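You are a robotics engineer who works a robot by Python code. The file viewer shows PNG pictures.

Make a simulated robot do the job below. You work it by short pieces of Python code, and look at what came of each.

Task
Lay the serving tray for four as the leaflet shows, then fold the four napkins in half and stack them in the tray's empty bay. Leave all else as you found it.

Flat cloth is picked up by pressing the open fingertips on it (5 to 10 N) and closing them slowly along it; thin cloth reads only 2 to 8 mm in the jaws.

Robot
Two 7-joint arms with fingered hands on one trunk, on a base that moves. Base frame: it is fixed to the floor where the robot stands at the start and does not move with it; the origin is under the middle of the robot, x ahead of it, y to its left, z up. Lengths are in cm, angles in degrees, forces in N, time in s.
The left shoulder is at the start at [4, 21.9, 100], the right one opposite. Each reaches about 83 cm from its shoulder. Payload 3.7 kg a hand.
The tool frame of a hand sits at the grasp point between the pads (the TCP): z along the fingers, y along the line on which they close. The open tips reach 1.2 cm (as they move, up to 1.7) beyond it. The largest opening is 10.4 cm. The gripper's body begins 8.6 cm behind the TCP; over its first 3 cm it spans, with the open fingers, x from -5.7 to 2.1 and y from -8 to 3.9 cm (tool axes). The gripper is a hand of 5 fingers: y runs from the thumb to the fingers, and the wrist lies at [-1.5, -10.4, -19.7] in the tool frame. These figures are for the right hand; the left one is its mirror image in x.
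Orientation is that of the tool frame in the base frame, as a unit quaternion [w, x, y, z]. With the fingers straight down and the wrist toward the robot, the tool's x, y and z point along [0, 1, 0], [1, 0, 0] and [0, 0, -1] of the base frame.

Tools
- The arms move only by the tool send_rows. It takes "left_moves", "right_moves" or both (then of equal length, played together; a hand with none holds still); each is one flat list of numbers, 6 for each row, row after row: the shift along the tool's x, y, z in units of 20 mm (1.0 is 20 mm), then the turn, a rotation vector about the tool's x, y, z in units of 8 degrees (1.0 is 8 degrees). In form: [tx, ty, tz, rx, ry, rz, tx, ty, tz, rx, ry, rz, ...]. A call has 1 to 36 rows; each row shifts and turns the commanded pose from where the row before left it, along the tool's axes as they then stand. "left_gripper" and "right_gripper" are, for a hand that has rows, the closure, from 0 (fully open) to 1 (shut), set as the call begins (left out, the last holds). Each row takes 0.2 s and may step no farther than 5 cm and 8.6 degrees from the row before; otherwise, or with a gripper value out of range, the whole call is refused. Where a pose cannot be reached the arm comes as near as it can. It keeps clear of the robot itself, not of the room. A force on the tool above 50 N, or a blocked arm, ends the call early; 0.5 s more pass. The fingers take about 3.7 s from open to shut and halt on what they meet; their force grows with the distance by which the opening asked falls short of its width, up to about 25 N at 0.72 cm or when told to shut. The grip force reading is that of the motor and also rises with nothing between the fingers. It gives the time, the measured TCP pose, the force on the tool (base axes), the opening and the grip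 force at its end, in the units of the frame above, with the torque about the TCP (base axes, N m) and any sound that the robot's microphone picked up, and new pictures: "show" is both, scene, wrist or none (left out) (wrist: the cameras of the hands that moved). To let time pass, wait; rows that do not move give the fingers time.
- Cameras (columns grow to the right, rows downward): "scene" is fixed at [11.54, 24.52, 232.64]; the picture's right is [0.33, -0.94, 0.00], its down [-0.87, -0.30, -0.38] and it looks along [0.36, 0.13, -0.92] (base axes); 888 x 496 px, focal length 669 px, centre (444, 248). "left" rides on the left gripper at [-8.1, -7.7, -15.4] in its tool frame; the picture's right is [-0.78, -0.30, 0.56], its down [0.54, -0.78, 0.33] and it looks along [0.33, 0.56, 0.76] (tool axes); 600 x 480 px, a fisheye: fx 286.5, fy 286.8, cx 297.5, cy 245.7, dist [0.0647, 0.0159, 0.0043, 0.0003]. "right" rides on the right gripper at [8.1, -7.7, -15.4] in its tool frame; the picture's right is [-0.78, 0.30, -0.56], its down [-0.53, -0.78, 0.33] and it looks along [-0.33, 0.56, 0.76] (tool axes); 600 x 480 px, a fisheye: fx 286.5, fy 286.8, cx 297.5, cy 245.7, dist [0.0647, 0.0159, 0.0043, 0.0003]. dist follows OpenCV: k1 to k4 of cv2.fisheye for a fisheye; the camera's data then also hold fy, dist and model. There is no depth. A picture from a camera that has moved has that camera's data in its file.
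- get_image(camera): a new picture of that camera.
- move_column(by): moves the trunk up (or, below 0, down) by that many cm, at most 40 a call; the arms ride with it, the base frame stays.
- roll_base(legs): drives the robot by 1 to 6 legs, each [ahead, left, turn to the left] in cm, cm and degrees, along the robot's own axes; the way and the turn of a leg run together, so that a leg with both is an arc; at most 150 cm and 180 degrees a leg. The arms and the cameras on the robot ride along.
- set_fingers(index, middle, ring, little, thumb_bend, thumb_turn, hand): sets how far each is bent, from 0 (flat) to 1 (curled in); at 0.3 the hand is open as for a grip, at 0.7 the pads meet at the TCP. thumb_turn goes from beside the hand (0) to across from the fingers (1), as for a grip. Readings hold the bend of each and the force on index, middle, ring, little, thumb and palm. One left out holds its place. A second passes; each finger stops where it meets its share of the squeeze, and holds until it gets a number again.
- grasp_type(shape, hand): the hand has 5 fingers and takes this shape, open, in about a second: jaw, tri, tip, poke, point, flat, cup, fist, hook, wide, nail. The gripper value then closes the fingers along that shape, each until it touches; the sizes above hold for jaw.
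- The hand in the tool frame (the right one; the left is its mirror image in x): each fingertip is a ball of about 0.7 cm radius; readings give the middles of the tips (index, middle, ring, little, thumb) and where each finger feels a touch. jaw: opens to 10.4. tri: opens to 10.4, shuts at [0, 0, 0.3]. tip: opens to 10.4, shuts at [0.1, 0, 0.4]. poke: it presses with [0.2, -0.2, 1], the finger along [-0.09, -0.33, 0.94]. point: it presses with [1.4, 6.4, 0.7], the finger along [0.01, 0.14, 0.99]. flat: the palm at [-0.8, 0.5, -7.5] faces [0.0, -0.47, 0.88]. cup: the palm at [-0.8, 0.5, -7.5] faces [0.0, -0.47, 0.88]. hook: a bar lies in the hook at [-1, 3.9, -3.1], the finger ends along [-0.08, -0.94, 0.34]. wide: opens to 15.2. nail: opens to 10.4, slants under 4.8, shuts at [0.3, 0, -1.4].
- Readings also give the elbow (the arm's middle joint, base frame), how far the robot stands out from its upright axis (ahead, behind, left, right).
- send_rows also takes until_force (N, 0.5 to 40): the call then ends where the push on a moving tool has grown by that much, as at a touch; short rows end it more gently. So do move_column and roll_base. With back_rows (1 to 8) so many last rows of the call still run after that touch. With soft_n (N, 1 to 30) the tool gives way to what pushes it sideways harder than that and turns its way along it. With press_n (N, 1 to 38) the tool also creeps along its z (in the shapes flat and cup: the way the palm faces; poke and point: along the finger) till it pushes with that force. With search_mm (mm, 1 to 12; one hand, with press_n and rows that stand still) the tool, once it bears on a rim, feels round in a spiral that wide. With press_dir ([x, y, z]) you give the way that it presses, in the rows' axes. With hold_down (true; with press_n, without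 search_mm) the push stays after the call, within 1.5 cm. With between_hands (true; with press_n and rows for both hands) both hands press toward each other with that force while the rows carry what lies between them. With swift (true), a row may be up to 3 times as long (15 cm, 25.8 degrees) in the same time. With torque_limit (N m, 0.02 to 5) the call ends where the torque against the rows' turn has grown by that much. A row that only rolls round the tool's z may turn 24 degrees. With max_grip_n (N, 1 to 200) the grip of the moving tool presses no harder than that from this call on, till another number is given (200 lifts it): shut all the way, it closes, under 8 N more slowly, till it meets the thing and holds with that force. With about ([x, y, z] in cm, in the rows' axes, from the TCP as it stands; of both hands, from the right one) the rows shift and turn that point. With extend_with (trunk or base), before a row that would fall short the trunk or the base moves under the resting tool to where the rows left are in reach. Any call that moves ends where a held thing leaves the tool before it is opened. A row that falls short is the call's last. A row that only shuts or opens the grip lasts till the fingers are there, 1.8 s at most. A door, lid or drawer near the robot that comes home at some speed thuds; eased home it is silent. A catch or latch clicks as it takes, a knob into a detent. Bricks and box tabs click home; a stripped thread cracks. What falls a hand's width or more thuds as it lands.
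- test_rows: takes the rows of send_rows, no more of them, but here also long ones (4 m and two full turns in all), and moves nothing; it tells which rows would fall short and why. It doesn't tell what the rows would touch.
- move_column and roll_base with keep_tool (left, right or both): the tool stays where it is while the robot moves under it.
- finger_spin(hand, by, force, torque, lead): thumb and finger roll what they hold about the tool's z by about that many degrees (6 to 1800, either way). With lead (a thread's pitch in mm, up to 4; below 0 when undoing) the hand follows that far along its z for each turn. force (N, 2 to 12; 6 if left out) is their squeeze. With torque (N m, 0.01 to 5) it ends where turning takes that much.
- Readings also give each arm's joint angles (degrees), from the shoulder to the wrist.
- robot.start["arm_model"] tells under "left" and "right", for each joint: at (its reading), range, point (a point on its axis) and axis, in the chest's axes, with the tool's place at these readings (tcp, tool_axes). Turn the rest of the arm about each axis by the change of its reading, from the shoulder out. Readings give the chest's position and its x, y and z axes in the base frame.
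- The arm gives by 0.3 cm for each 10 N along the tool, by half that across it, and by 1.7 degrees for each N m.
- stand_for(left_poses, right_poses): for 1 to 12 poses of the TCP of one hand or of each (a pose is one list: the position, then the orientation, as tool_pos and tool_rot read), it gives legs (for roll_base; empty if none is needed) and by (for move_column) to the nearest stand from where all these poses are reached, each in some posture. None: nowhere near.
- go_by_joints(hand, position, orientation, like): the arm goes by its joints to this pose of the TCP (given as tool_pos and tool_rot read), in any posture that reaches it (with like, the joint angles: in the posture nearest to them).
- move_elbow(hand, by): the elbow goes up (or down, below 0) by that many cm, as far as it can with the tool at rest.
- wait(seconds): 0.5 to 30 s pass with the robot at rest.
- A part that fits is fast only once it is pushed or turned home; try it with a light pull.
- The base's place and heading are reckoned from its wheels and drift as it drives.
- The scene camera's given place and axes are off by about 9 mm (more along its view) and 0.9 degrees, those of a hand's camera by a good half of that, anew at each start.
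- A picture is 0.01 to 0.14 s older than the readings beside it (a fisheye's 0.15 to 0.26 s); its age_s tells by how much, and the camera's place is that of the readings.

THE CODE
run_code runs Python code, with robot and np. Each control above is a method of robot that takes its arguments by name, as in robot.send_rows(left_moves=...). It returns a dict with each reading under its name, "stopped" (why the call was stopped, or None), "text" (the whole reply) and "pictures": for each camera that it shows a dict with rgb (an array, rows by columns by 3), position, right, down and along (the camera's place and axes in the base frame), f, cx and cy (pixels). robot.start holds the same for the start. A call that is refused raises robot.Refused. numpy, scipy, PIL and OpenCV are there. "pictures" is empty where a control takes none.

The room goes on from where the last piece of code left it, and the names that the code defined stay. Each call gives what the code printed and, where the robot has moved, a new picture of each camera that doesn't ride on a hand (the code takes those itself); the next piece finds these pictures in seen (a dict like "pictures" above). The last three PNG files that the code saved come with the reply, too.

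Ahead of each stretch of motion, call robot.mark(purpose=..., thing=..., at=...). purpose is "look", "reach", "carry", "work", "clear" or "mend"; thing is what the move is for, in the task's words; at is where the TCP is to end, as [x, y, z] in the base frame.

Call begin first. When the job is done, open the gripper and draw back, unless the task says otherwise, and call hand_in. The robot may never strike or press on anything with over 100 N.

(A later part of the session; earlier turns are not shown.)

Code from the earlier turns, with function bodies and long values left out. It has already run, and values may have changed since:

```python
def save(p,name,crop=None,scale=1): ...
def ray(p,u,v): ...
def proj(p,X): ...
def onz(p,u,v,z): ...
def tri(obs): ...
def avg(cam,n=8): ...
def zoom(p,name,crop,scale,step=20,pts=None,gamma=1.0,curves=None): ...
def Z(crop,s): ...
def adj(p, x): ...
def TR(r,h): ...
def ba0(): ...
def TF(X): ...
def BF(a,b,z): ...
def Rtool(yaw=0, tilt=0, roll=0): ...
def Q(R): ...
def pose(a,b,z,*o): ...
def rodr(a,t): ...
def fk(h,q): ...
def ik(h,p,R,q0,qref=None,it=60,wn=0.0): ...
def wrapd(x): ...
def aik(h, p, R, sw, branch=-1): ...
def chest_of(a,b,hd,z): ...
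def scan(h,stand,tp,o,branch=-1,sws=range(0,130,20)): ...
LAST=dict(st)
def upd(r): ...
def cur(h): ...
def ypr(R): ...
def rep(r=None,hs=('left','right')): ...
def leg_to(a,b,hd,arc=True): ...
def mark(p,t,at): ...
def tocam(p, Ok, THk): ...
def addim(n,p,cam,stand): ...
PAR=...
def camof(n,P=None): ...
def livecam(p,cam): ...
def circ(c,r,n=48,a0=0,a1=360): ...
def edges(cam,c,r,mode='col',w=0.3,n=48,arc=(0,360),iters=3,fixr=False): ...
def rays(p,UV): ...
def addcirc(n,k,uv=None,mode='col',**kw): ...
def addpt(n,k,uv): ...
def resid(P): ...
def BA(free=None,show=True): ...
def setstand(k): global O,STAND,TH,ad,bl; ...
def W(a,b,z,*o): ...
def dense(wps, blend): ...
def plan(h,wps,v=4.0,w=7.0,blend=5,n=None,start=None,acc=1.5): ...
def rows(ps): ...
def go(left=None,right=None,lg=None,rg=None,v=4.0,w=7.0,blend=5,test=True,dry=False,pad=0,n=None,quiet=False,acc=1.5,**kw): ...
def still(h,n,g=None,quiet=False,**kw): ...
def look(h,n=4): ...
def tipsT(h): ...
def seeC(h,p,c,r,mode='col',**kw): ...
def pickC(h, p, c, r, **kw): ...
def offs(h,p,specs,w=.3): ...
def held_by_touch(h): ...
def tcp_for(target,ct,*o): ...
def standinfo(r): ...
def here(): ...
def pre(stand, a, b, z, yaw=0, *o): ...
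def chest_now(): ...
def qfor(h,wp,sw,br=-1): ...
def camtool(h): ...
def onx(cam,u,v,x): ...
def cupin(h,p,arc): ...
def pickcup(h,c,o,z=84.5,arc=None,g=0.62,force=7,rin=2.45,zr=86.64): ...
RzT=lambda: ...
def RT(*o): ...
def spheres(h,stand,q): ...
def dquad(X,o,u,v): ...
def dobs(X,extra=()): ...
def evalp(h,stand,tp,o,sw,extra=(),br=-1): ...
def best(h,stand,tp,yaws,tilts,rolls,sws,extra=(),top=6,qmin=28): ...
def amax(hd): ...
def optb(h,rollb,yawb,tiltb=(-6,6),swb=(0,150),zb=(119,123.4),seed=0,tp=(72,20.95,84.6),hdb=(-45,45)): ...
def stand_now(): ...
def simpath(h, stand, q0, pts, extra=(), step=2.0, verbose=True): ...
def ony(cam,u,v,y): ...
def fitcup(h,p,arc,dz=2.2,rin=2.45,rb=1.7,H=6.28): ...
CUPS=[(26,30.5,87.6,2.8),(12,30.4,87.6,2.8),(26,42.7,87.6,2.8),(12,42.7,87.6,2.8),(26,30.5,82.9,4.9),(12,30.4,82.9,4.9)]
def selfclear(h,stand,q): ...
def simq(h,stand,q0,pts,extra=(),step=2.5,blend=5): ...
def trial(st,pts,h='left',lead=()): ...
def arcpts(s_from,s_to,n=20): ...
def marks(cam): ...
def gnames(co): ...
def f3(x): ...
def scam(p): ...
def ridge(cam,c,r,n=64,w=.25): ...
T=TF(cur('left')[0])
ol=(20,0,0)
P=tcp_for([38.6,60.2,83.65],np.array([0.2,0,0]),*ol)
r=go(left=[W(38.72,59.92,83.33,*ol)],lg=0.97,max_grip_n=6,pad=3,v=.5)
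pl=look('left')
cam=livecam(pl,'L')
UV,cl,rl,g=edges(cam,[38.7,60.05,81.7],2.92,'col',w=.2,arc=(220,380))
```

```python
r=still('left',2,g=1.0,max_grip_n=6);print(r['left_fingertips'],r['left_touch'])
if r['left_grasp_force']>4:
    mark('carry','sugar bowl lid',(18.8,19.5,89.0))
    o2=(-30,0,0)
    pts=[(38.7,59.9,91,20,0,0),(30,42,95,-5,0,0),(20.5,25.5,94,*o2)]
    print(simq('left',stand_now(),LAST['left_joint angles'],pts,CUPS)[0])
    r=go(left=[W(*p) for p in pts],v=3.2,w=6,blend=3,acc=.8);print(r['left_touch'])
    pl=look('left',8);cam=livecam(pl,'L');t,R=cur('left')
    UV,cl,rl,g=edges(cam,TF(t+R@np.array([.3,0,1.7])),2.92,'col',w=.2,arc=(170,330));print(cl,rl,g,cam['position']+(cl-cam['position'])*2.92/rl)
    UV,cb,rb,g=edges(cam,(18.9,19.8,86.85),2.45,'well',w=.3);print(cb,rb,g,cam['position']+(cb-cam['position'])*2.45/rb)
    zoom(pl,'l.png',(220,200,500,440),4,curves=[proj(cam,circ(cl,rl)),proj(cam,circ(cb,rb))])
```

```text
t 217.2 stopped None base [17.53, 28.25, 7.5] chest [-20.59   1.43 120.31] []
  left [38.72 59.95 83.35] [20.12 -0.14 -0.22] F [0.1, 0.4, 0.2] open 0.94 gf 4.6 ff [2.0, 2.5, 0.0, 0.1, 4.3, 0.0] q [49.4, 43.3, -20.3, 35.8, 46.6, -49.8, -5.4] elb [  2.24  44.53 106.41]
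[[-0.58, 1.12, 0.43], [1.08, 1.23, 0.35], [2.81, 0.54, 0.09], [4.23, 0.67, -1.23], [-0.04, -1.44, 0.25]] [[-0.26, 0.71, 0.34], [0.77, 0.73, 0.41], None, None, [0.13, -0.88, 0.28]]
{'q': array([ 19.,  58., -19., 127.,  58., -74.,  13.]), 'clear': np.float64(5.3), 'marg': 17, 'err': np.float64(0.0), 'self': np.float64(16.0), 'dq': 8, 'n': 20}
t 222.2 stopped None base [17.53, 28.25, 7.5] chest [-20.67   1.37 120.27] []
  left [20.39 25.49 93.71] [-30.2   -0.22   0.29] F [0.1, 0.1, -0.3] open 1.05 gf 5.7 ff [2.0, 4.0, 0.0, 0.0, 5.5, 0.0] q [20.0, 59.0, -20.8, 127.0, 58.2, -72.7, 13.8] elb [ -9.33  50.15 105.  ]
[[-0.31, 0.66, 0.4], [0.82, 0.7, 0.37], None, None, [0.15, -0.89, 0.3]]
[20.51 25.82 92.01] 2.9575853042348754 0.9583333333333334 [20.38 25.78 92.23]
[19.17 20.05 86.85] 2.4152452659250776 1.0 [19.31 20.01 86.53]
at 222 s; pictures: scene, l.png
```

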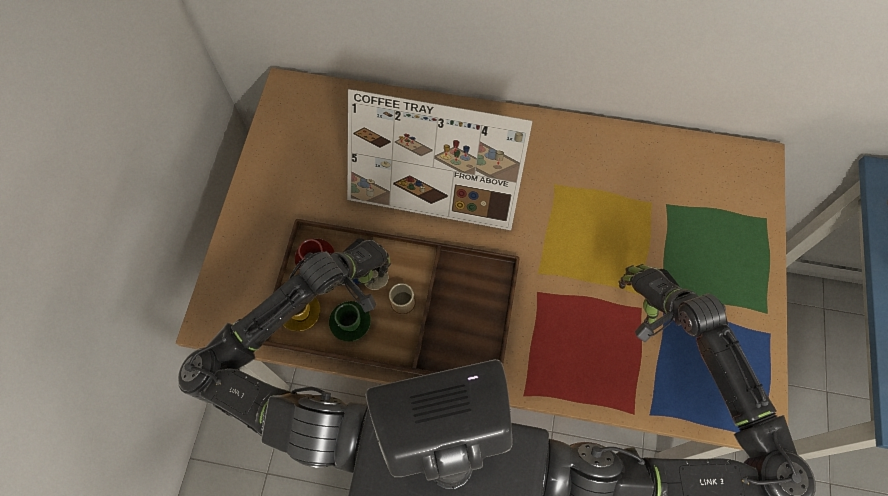

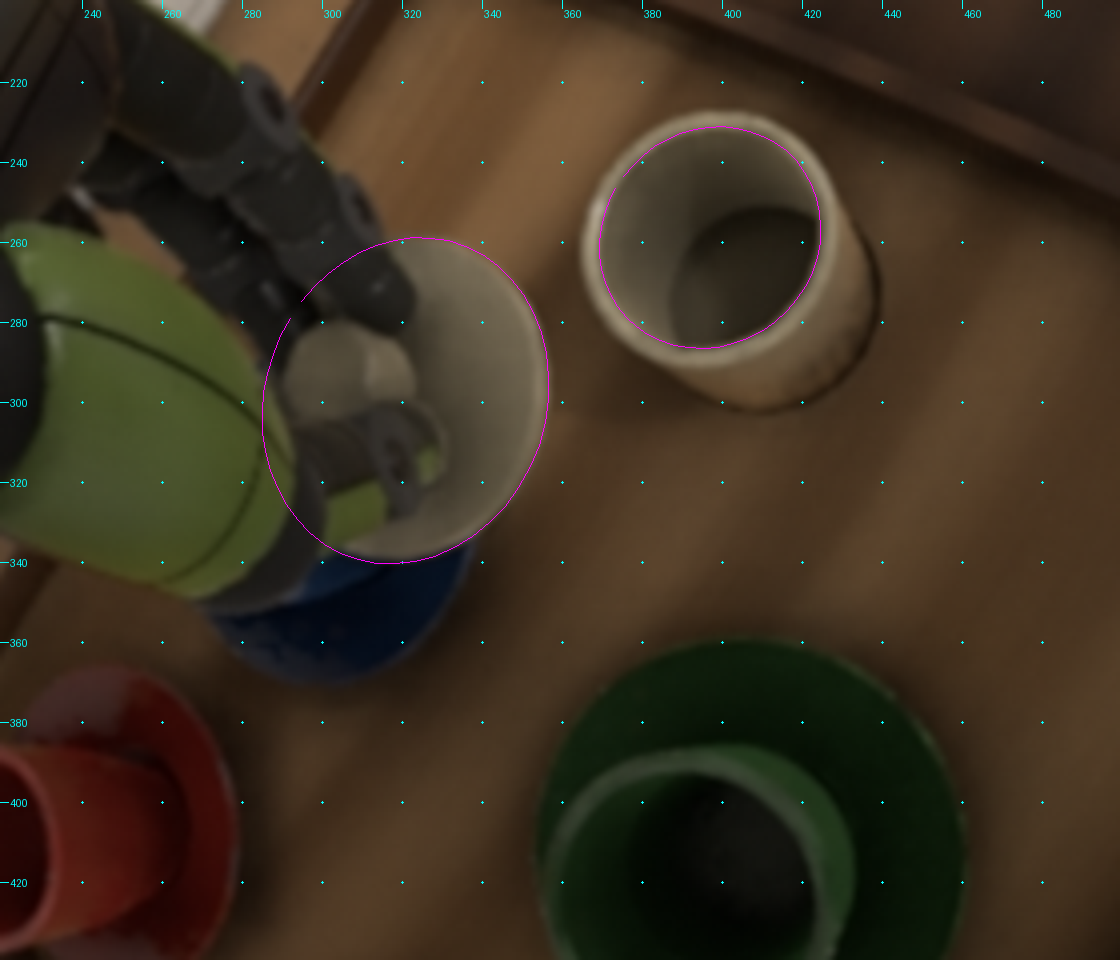

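```python
LID_T=R.T@(BF(*cl)-t);print(LID_T)
P=tcp_for([19.22,20.03,88.9],LID_T,*o2);print(P)
r=go(left=[W(P[0],P[1],92,*o2),W(*P,*o2)],v=2,blend=1.5,acc=.8)
pl=look('left',8);cam=livecam(pl,'L');t,R=cur('left')
UV,cl,rl,g=edges(cam,TF(t+R@LID_T),2.92,'col',w=.12,arc=(170,330));print(cl,rl,g)
zoom(pl,'l.png',(260,230,420,370),7,curves=[proj(cam,circ(cl,rl)),proj(cam,circ([19.22,20.03,86.75],2.8)),proj(cam,circ([19.22,20.03,81.3],2.87))])
ps=avg('scene',8);sc=scam(ps);zoom(ps,'s.png',(360,250,440,330),10,gamma=.7,curves=[proj(sc,circ([18.75,19.53,88.9],2.92))])
```

```text
[ 0.34 -0.05  1.7 ]
[19.09 19.71 90.6 ]
t 223.7 stopped None base [17.53, 28.25, 7.5] chest [-20.68   1.35 120.27] []
  left [19.07 19.71 90.59] [-30.2    0.1   -0.06] F [0.0, 0.3, -0.4] open 1.05 gf 5.9 ff [2.0, 3.9, 0.1, 0.1, 5.4, 0.0] q [20.2, 50.1, -29.3, 130.2, 45.1, -75.6, 20.7] elb [ -8.03  47.09 101.08]
[19.14 20.05 88.89] 2.940866666361305 0.9791666666666666
at 224 s; pictures: scene, l.png, s.png
```

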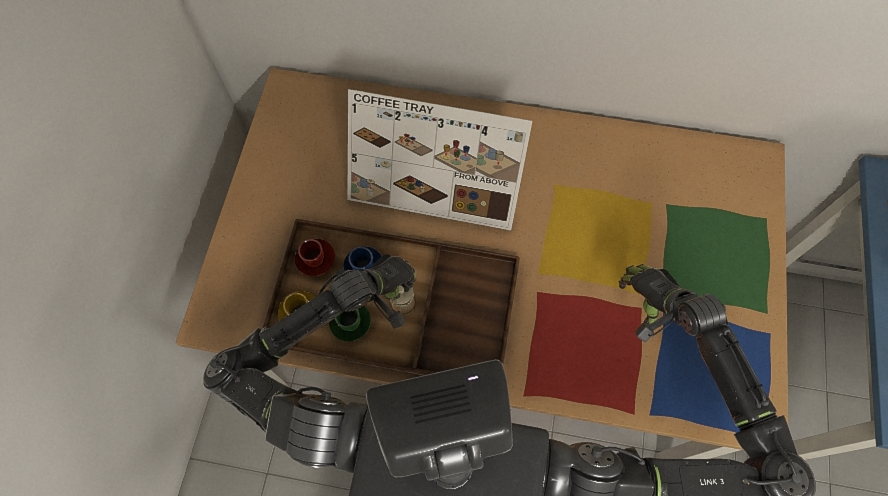

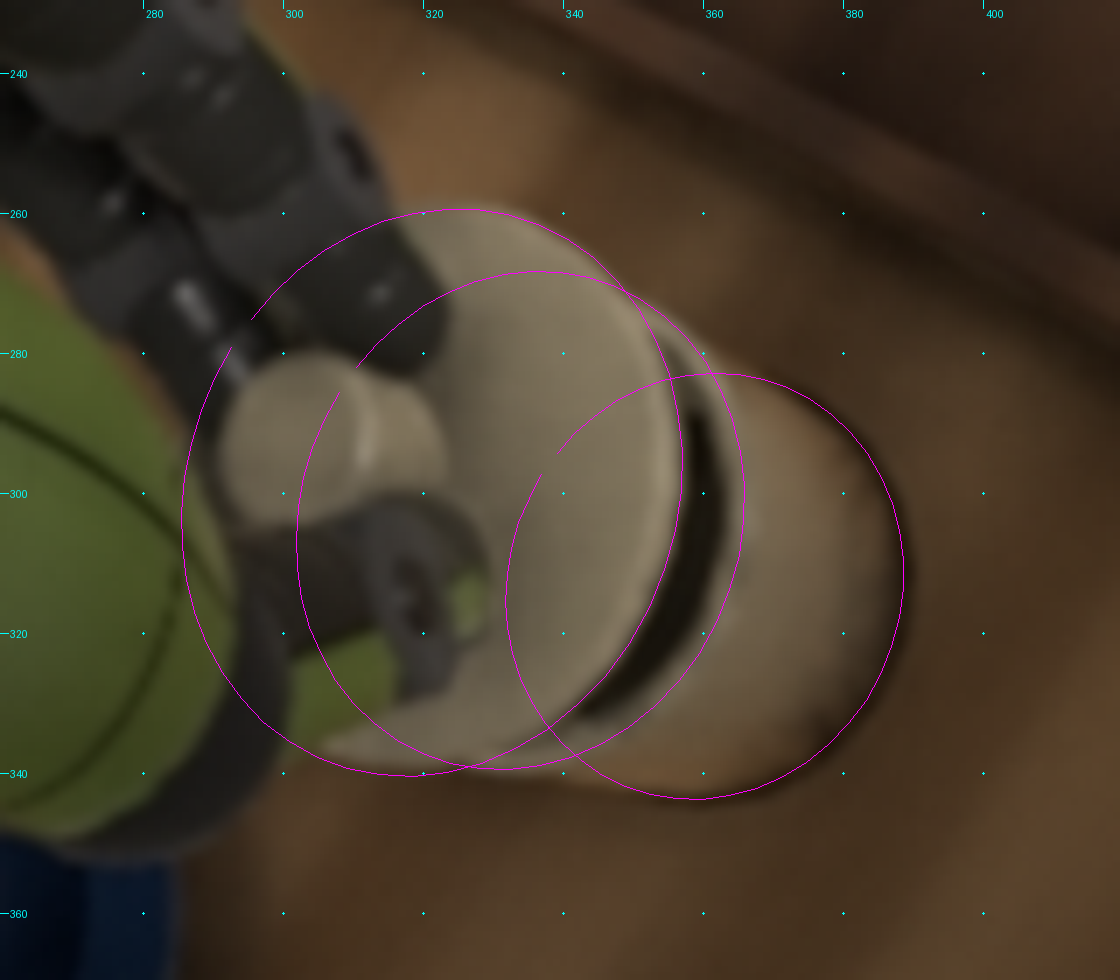

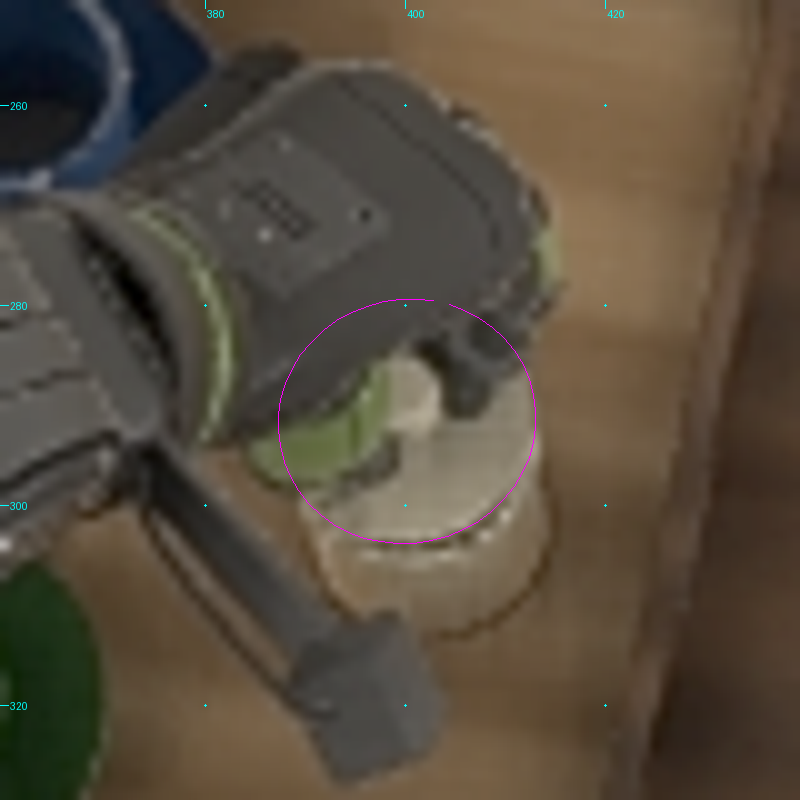

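```python
r=go(left=[W(19.12,19.68,88.2,*o2)],v=.5,acc=.5,until_force=2.0)
pl=look('left',8);cam=livecam(pl,'L');t,R=cur('left');print(r['left_touch'])
UV,cl,rl,g=edges(cam,TF(t+R@LID_T),2.92,'col',w=.08,arc=(170,330));print(cl,rl,g)
zoom(pl,'l.png',(260,230,420,370),7,curves=[proj(cam,circ([19.22,20.03,81.3],2.87))])
ps=avg('scene',8);sc=scam(ps);zoom(ps,'s.png',(360,250,440,330),10,gamma=.7)
```

```text
t 225.6 stopped stopped in row 6 (left hand): the force on the tool changed by as much as was asked; the commanded pose now lies on the row's line, as far along as the tool got base [17.53, 28.25, 7.5] chest [-20.68   1.33 120.27] []
  left [19.18 19.72 88.57] [-29.69  -0.     0.  ] F [0.1, 0.3, 0.6] open 1.05 gf 6.4 ff [2.5, 4.2, 0.0, 0.0, 5.8, 0.0] q [17.9, 49.5, -30.3, 128.4, 42.4, -72.8, 20.2] elb [ -8.68  46.76 100.51]
[[-0.31, 0.61, 0.38], [0.78, 0.77, 0.45], None, None, [0.1, -0.93, 0.36]]
[19.36 20.07 86.87] 2.9352662304058583 0.9166666666666666
at 226 s; pictures: scene, l.png, s.png
```

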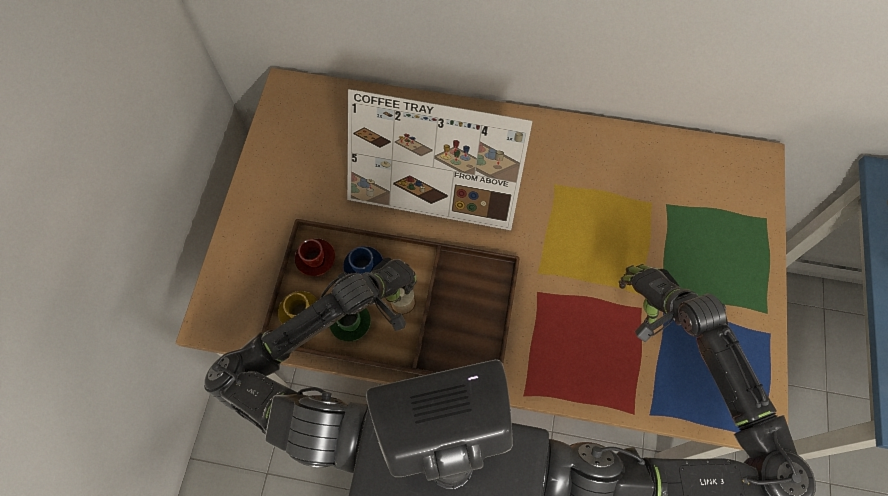

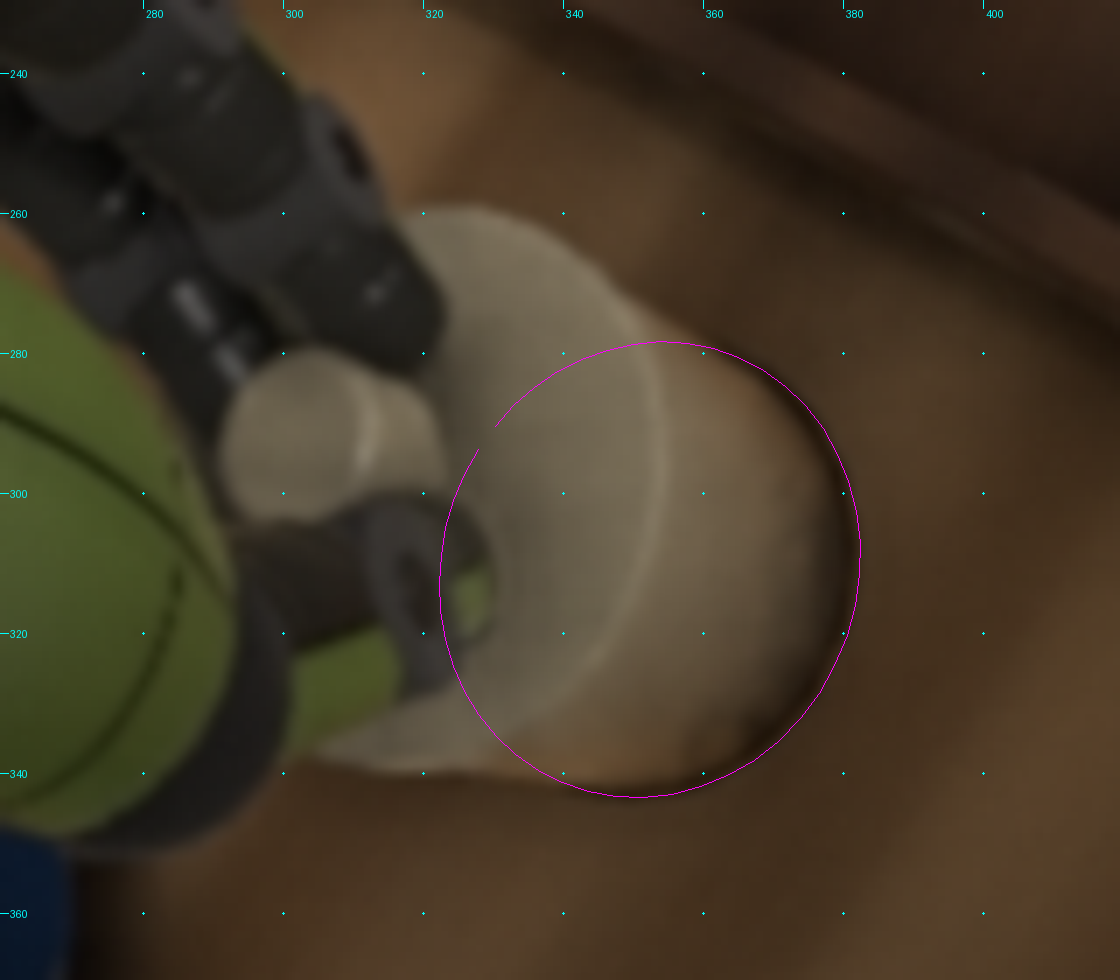

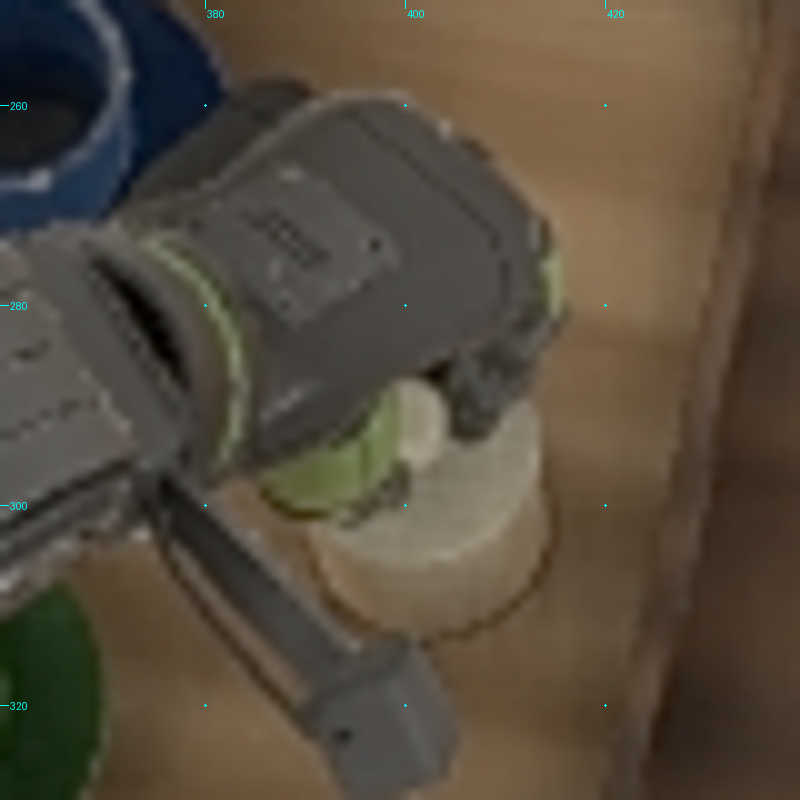

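```python
import cv2
from PIL import Image, ImageDraw
def ortho(cam,a0,a1,b0,b1,z=80.5,s=20):
    A,B=np.meshgrid(np.linspace(a1,a0,int((a1-a0)*s)+1),np.linspace(b1,b0,int((b1-b0)*s)+1),indexing='ij')
    uv=proj(cam,np.stack([A.ravel(),B.ravel(),np.full(A.size,z)],1)).reshape(*A.shape,2).astype(np.float32)
    return cv2.remap(np.asarray(cam['rgb'],np.uint8),uv[...,0],uv[...,1],cv2.INTER_CUBIC)
def showo(cam,name,a0,a1,b0,b1,z=80.5,s=20,gamma=1,step=5,pts=(),curves=()):
    im=Image.fromarray((255*(ortho(cam,a0,a1,b0,b1,z,s)/255.)**gamma).astype(np.uint8));d=ImageDraw.Draw(im);xy=lambda p:((b1-p[1])*s,(a1-p[0])*s)
    for a in np.arange(np.ceil(a0/step)*step,a1+.01,step):
        d.text((2,(a1-a)*s-5),'%g'%a,fill=(0,255,255))
        for b in np.arange(np.ceil(b0/step)*step,b1+.01,step):
            x,y=xy((a,b));d.ellipse([x-1,y-1,x+1,y+1],fill=(0,255,255))
    for b in np.arange(np.ceil(b0/step)*step,b1+.01,step): d.text(((b1-b)*s-6,2),'%g'%b,fill=(0,255,255))
    for p in pts: x,y=xy(p);d.line([x-5,y,x+5,y],fill=(255,0,255));d.line([x,y-5,x,y+5],fill=(255,0,255))
    for c_ in curves: d.line([xy(p) for p in c_],fill=(255,0,255))
    im.save(name)
pr=look('right',10);camr=livecam(pr,'R')
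showo(camr,'r.png',0,36,-42,-6,s=30,gamma=.8)
showo(sc,'s.png',-2,62,-70,24,s=13,gamma=.8)
for k in 'rygb': print(k,[PAR['P'+k+c_].round(1).tolist() for c_ in ('NL','NR','FR','FL')])
print({k:v for k,v in LAST.items() if 'out' in k or 'stands' in k})
```

```text
r [[2.1, -11.5, 80.5], [2.5, -36.3, 80.5], [27.6, -36.2, 80.5], [27.2, -11.4, 80.5]]
y [[31.8, -11.0, 80.5], [31.0, -35.8, 80.5], [55.8, -37.0, 80.5], [56.8, -12.2, 80.5]]
g [[31.0, -40.6, 80.5], [31.4, -65.3, 80.5], [56.5, -65.1, 80.5], [56.1, -40.3, 80.5]]
b [[2.9, -39.5, 80.5], [1.6, -64.4, 80.5], [26.6, -66.0, 80.5], [27.9, -41.1, 80.5]]
{'stands out': [52.0, 32.0, 53.0, 60.0], "left joints allow a turn about the tool's z of": [210.0, -60.0], "right joints allow a turn about the tool's z of": [160.0, -170.0]}
at 226 s; pictures: r.png, s.png
```

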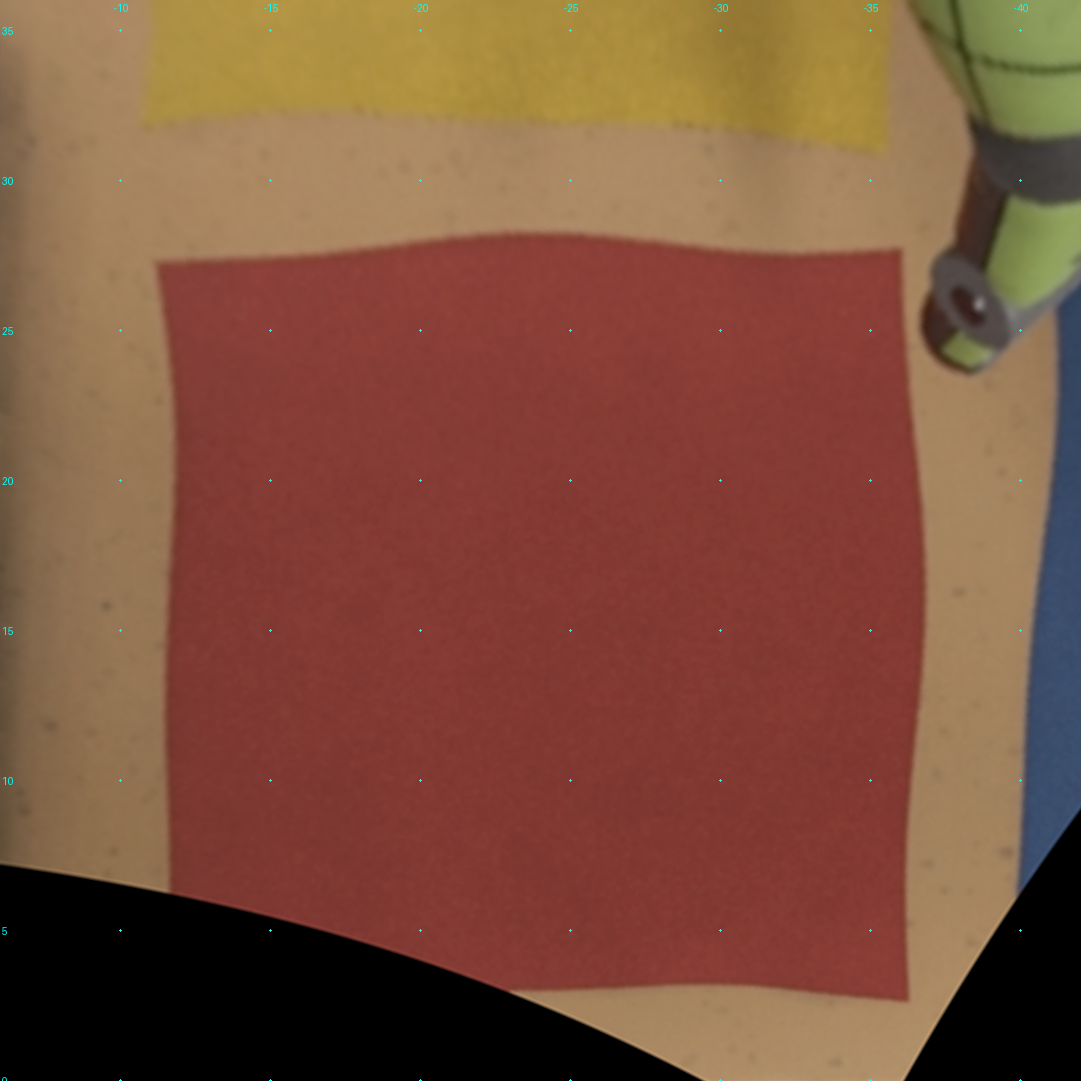

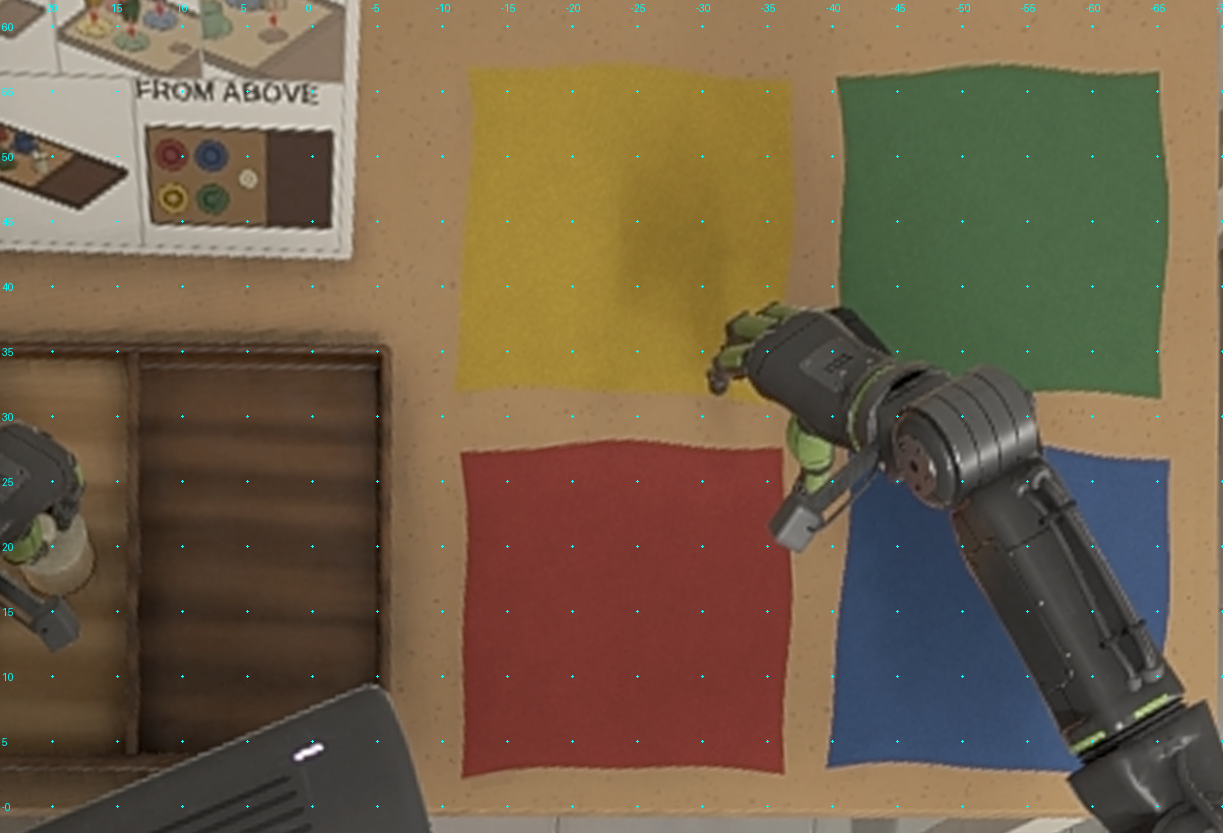

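```python
OBS=CUPS+[(18.75,19.5,87.5,2.95),(18.75,19.5,89.2,.9)]
def both(sn,qL,qR,PL,PR,n=None):
    rl,QL=simq('left',sn,qL,PL,OBS);rr,QR=simq('right',sn,qR,PR,OBS)
    m=99
    for s in np.linspace(0,1,12):
        X,r1=spheres('left',sn,QL[int(round(s*(len(QL)-1)))]);Y,r2=spheres('right',sn,QR[int(round(s*(len(QR)-1)))])
        m=min(m,(np.linalg.norm(X[:,None]-Y[None],axis=2)-r1[:,None]-r2[None]).min())
    f=lambda r:'q%s marg %d err %.1f self %.1f dq %d'%(r['q'].astype(int).tolist(),r['marg'],r['err'],r['self'],r['dq'])
    print('   L',f(rl),'\n   R',f(rr),'arms',round(m,1));return QL[-1],QR[-1]
qL0=LAST['left_joint angles'];qR0=LAST['right_joint angles']
for sn in [stand_now(),(-22,-8,0,120.2),(-24,-12,0,120.2)]:
  for (aL,aR,bL,bR) in [(5.3,24,8.7,27.4),(24,5.3,27.4,8.7)]:
    print(np.round(sn),aL,aR)
    qL,qR=both(sn,qL0,qR0,[(aL,-24,90,-90,0,0),(aL,-24,81.5,-90,0,0)],[(aR,-24,90,90,0,0),(aR,-24,81.5,90,0,0)])
    qL,qR=both(sn,qL,qR,[(aL,-22,95,-90,0,0),(bL,-6,92,-90,0,0),(bL,9,83,-90,15,0)],[(aR,-22,95,90,0,0),(bR,-6,92,90,0,0),(bR,9,83,90,-15,0)])
```

```text
[-21.   1.   0. 120.] 5.3 24
   L q[36, -12, -75, 86, 38, -67, -9] marg 10 err 0.0 self 3.1 dq 5 
   R q[42, 52, -52, 84, 98, -71, -74] marg 33 err 0.0 self 23.3 dq 6 arms 6.7
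   L q[14, 47, -42, 120, 82, -56, -51] marg 10 err 0.0 self 2.8 dq 8 
   R q[62, 2, -73, 63, 70, -72, -35] marg 25 err 0.0 self 15.9 dq 6 arms 8.3
[-21.   1.   0. 120.] 24 5.3
   L q[55, -23, -61, 38, 62, -58, -45] marg 0 err 0.4 self 10.3 dq 9 
   R q[23, 81, -59, 122, 99, -44, -68] marg 15 err 0.0 self 13.3 dq 6 arms 7.0
   L q[37, 26, -39, 77, 89, -73, -69] marg 2 err 0.0 self 11.0 dq 6 
   R q[47, 11, -77, 107, 51, -82, -3] marg 7 err 0.0 self 6.0 dq 7 arms 8.2
[-22.  -8.   0. 120.] 5.3 24
   L q[34, 4, -71, 102, 42, -71, -11] marg 13 err 0.0 self 4.1 dq 4 
   R q[45, 41, -57, 85, 90, -68, -62] marg 32 err 0.0 self 22.6 dq 5 arms 6.8
   L q[6, 58, -29, 114, 100, -60, -70] marg 16 err 0.0 self 4.1 dq 9 
   R q[67, -21, -73, 30, 73, -67, -44] marg 2 err 0.0 self 13.4 dq 14 arms 8.3
[-22.  -8.   0. 120.] 24 5.3
   L q[50, -6, -59, 60, 62, -65, -42] marg 17 err 0.0 self 11.3 dq 7 
   R q[27, 64, -61, 126, 78, -51, -43] marg 11 err 0.0 self 9.4 dq 4 arms 7.0
   L q[38, 33, -33, 70, 95, -80, -80] marg 18 err 0.0 self 11.9 dq 6 
   R q[52, -6, -81, 88, 52, -78, -3] marg 7 err 0.0 self 5.7 dq 7 arms 8.3
[-24. -12.   0. 120.] 5.3 24
   L q[33, 10, -67, 105, 46, -71, -16] marg 14 err 0.0 self 6.1 dq 4 
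   R q[48, 34, -59, 80, 88, -68, -60] marg 32 err 0.0 self 21.9 dq 5 arms 7.5
   L q[7, 59, -26, 107, 105, -65, -77] marg 19 err 0.0 self 6.1 dq 8 
   R q[71, -23, -74, 2, 81, -63, -57] marg 0 err 20.5 self 13.7 dq 26 arms 8.3
[-24. -12.   0. 120.] 24 5.3
   L q[50, -1, -57, 61, 65, -67, -46] marg 18 err 0.0 self 12.2 dq 7 
   R q[32, 55, -63, 123, 73, -55, -36] marg 13 err 0.0 self 8.0 dq 3 arms 6.5
   L q[42, 33, -32, 59, 96, -84, -87] marg 23 err 0.0 self 12.9 dq 6 
   R q[55, -13, -81, 75, 55, -74, -7] marg 10 err 0.0 self 6.8 dq 8 arms 8.3
at 226 s; pictures: none, as the robot has not moved
```

```python
T=TF(cur('left')[0])
mark('clear','sugar bowl lid',(T[0],T[1],93.5))
r=still('left',1,g=0.62)
if r['left_grasp_force']<1:
    mark('reach','red napkin',(5.3,-23.9,81.4))
    PL=[(T[0],T[1],93.5,*o2),(9,-8,93,-70,0,0),(5.3,-23.9,85.5,-90,0,0)];PR=[(24,-25,92,80,0,0),(24,-23.9,85.5,90,0,0)]
    both(stand_now(),LAST['left_joint angles'],LAST['right_joint angles'],PL,PR)
    r=go(left=[W(*p) for p in PL],right=[W(*p) for p in PR],lg=0.62,rg=0.62,v=3.5,w=6.5,blend=3,acc=1.0)
    pl=look('left');pr=look('right');caml=livecam(pl,'L');camr=livecam(pr,'R')
    showo(caml,'l.png',-2,30,-42,-6,s=24,gamma=.8,pts=tipsT('left'));showo(camr,'r.png',4,36,-42,-6,s=24,gamma=.8,pts=tipsT('right'))
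    ps=avg('scene',8);sc=scam(ps);zoom(ps,'s.png',(250,210,450,380),5,gamma=.8)
```

```text
t 226.9 stopped None base [17.53, 28.25, 7.5] chest [-20.69   1.33 120.27] []
  left [19.18 19.72 88.55] [-29.69  -0.     0.  ] F [0.1, 0.1, 0.1] open 4.03 gf 0.0 ff [0.0, 0.0, 0.0, 0.1, 0.0, 0.0] q [17.8, 49.5, -30.3, 128.4, 42.4, -72.8, 20.2] elb [ -8.76  46.76 100.5 ]
   L q[40, -12, -75, 90, 40, -72, -4] marg 9 err 0.0 self 2.9 dq 6 
   R q[44, 54, -51, 88, 99, -74, -70] marg 33 err 0.0 self 23.3 dq 6 arms 8.3
t 231.7 stopped None base [17.53, 28.25, 7.5] chest [-20.59   1.15 120.28] []
  left [  5.24 -23.93  85.32] [-90.02  -0.11   0.01] F [0.1, 0.3, -0.1] open 4.06 gf 0.1 ff [0.1, 0.1, 0.1, 0.1, 0.1, 0.0] q [54.5, -10.1, -87.7, 89.9, 50.0, -61.0, 7.5] elb [  8.31  15.83 102.39]
  right [ 23.99 -23.85  85.55] [89.98  0.01  0.11] F [0.1, 0.4, -0.4] open 3.81 gf 0.0 ff [0.0, 0.0, 0.0, 0.0, 0.1, 0.0] q [44.1, 53.6, -50.4, 88.2, 98.9, -74.3, -69.5] elb [ -1.88 -45.07 106.8 ]
at 232 s; pictures: scene, l.png, r.png, s.png
```

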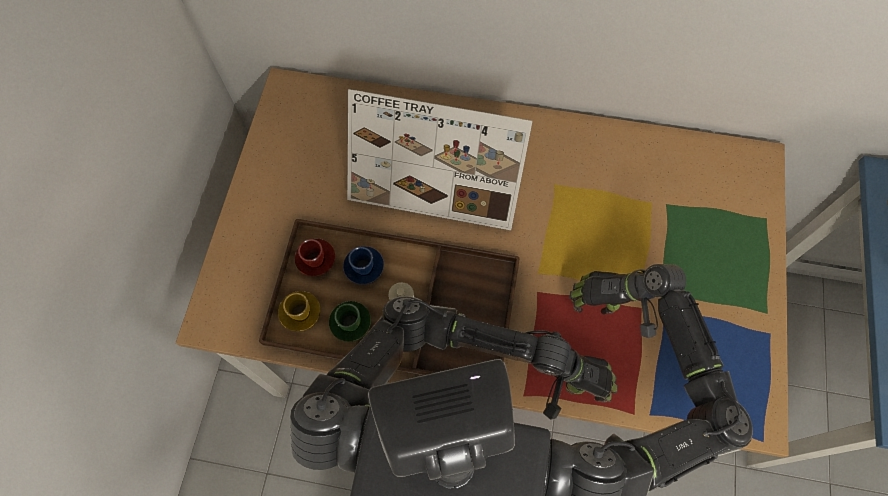

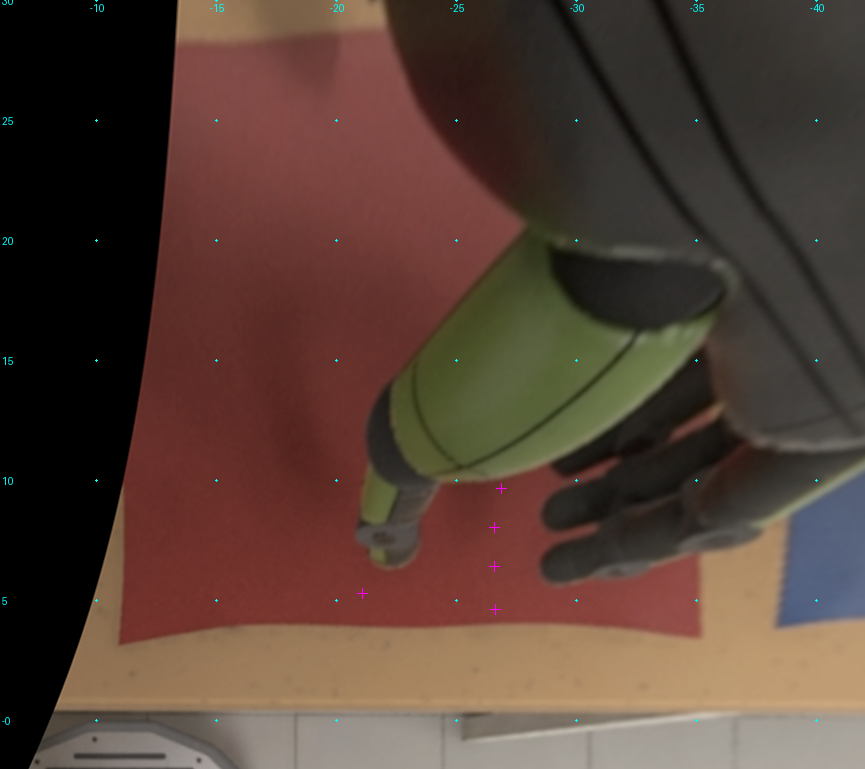

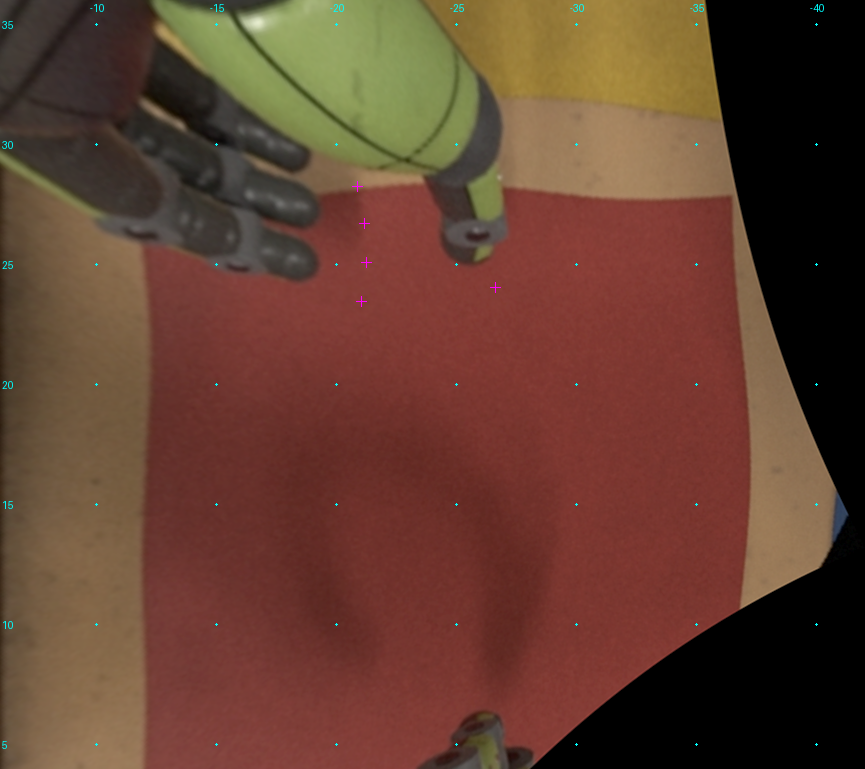

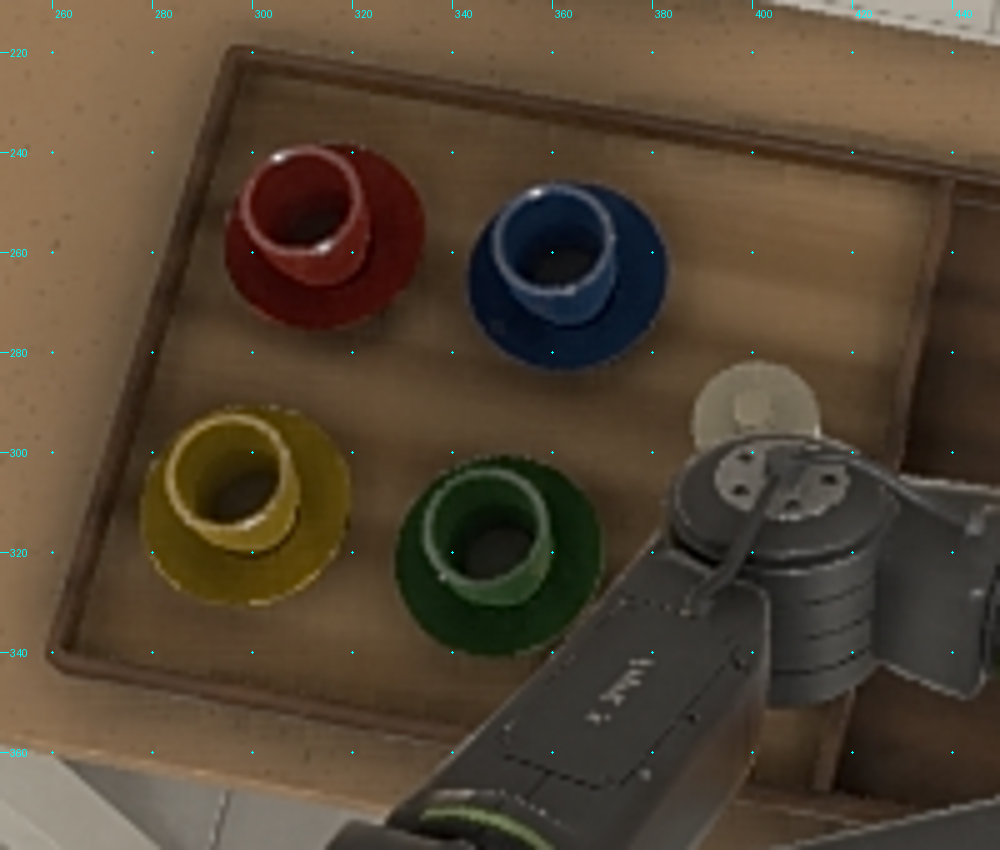

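```python
oL=(-90,2,0);oR=(90,2,0)
r=go(left=[W(6.45,-23.3,83,*oL),W(6.45,-23.3,81.4,*oL)],right=[W(24.4,-24.3,83,*oR),W(24.4,-24.3,81.6,*oR)],v=1.2,blend=.8,acc=.8,until_force=3)
def still2(n,lg=None,rg=None,**kw):
    a=dict(left_moves=[0.]*6*n,right_moves=[0.]*6*n)
    if lg is not None: a['left_gripper']=lg
    if rg is not None: a['right_gripper']=rg
    r=upd(robot.send_rows(**a,**kw));rep(r);return r
mark('work','red napkin',(6.45,-23.3,81.3))
r=still2(4,press_n=7);print(r['text'][:300])
for h in('left','right'): print(tipsT(h),LAST[h+'_touch'])
pl=look('left');pr=look('right');save(pl,'l.png',scale=2);save(pr,'r.png',scale=2)
```

```text
t 233.8 stopped None base [17.53, 28.25, 7.5] chest [-20.59   1.16 120.28] []
  left [  6.44 -23.3   81.42] [-90.14   2.07   0.1 ] F [0.0, 0.0, 0.0] open 4.06 gf 0.1 ff [0.0, 0.0, 0.0, 0.1, 0.0, 0.0] q [50.9, -7.2, -89.3, 86.6, 48.8, -53.8, 2.8] elb [  7.4   17.46 100.6 ]
  right [ 24.3  -24.28  81.63] [89.97  2.19  0.2 ] F [0.0, 0.3, 0.0] open 3.81 gf 0.0 ff [0.0, 0.0, 0.0, 0.1, 0.1, 0.0] q [40.7, 51.0, -50.0, 81.4, 100.1, -72.1, -76.9] elb [ -1.97 -44.15 105.09]
t 234.9 stopped None base [17.53, 28.25, 7.5] chest [-20.75   1.23 120.29] []
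  left [  6.41 -23.39  81.28] [-90.14   1.85   0.23] F [-0.1, 1.8, 7.8] open 4.13 gf 0.2 ff [0.0, 0.0, 0.1, 0.1, 4.3, 0.1] q [50.8, -7.6, -89.3, 85.7, 49.1, -53.7, 2.3] elb [  7.28  17.17 100.69]
  right [ 24.4  -24.27  81.29] [89.98  1.82 -0.23] F [-0.5, -0.6, 8.2] open 3.88 gf 0.1 ff [0.0, 0.0, 0.0, 0.0, 0.7, 0.0] q [40.5, 50.6, -50.1, 80.9, 99.5, -71.7, -77.2] elb [ -1.95 -44.05 105.02]
time: 234.9
left_tool_pos: [47.94, 6.96, 81.28]
left_tool_rot: [0.016, 0.998, 0.063, 0.003]
left_wrist_force: [-0.1, 1.8, 7.8]
left_mean force: [0.02, 1.06, 5.36]
left_torque: [0.25, 0.04, -0.03]
left_opening: 4.13
left_grasp_force: 0.2
left_shape: jaw
left_bend: [0.55, 0.55, 0.55, 0.55, 0.54, 1.0]

[[  5.75 -26.13  80.96]
 [  7.56 -26.1   80.94]
 [  9.2  -26.07  81.27]
 [ 10.8  -26.33  82.62]
 [  6.34 -20.41  80.87]] [None, None, None, None, [-0.3, -3.17, 1.19]]
[[ 23.85 -21.49  80.95]
 [ 25.49 -21.67  80.95]
 [ 27.13 -21.61  81.42]
 [ 28.62 -21.36  82.67]
 [ 24.43 -27.07  80.91]] [None, None, None, None, [0.39, -3.11, 1.21]]
at 235 s; pictures: scene, l.png, r.png
```

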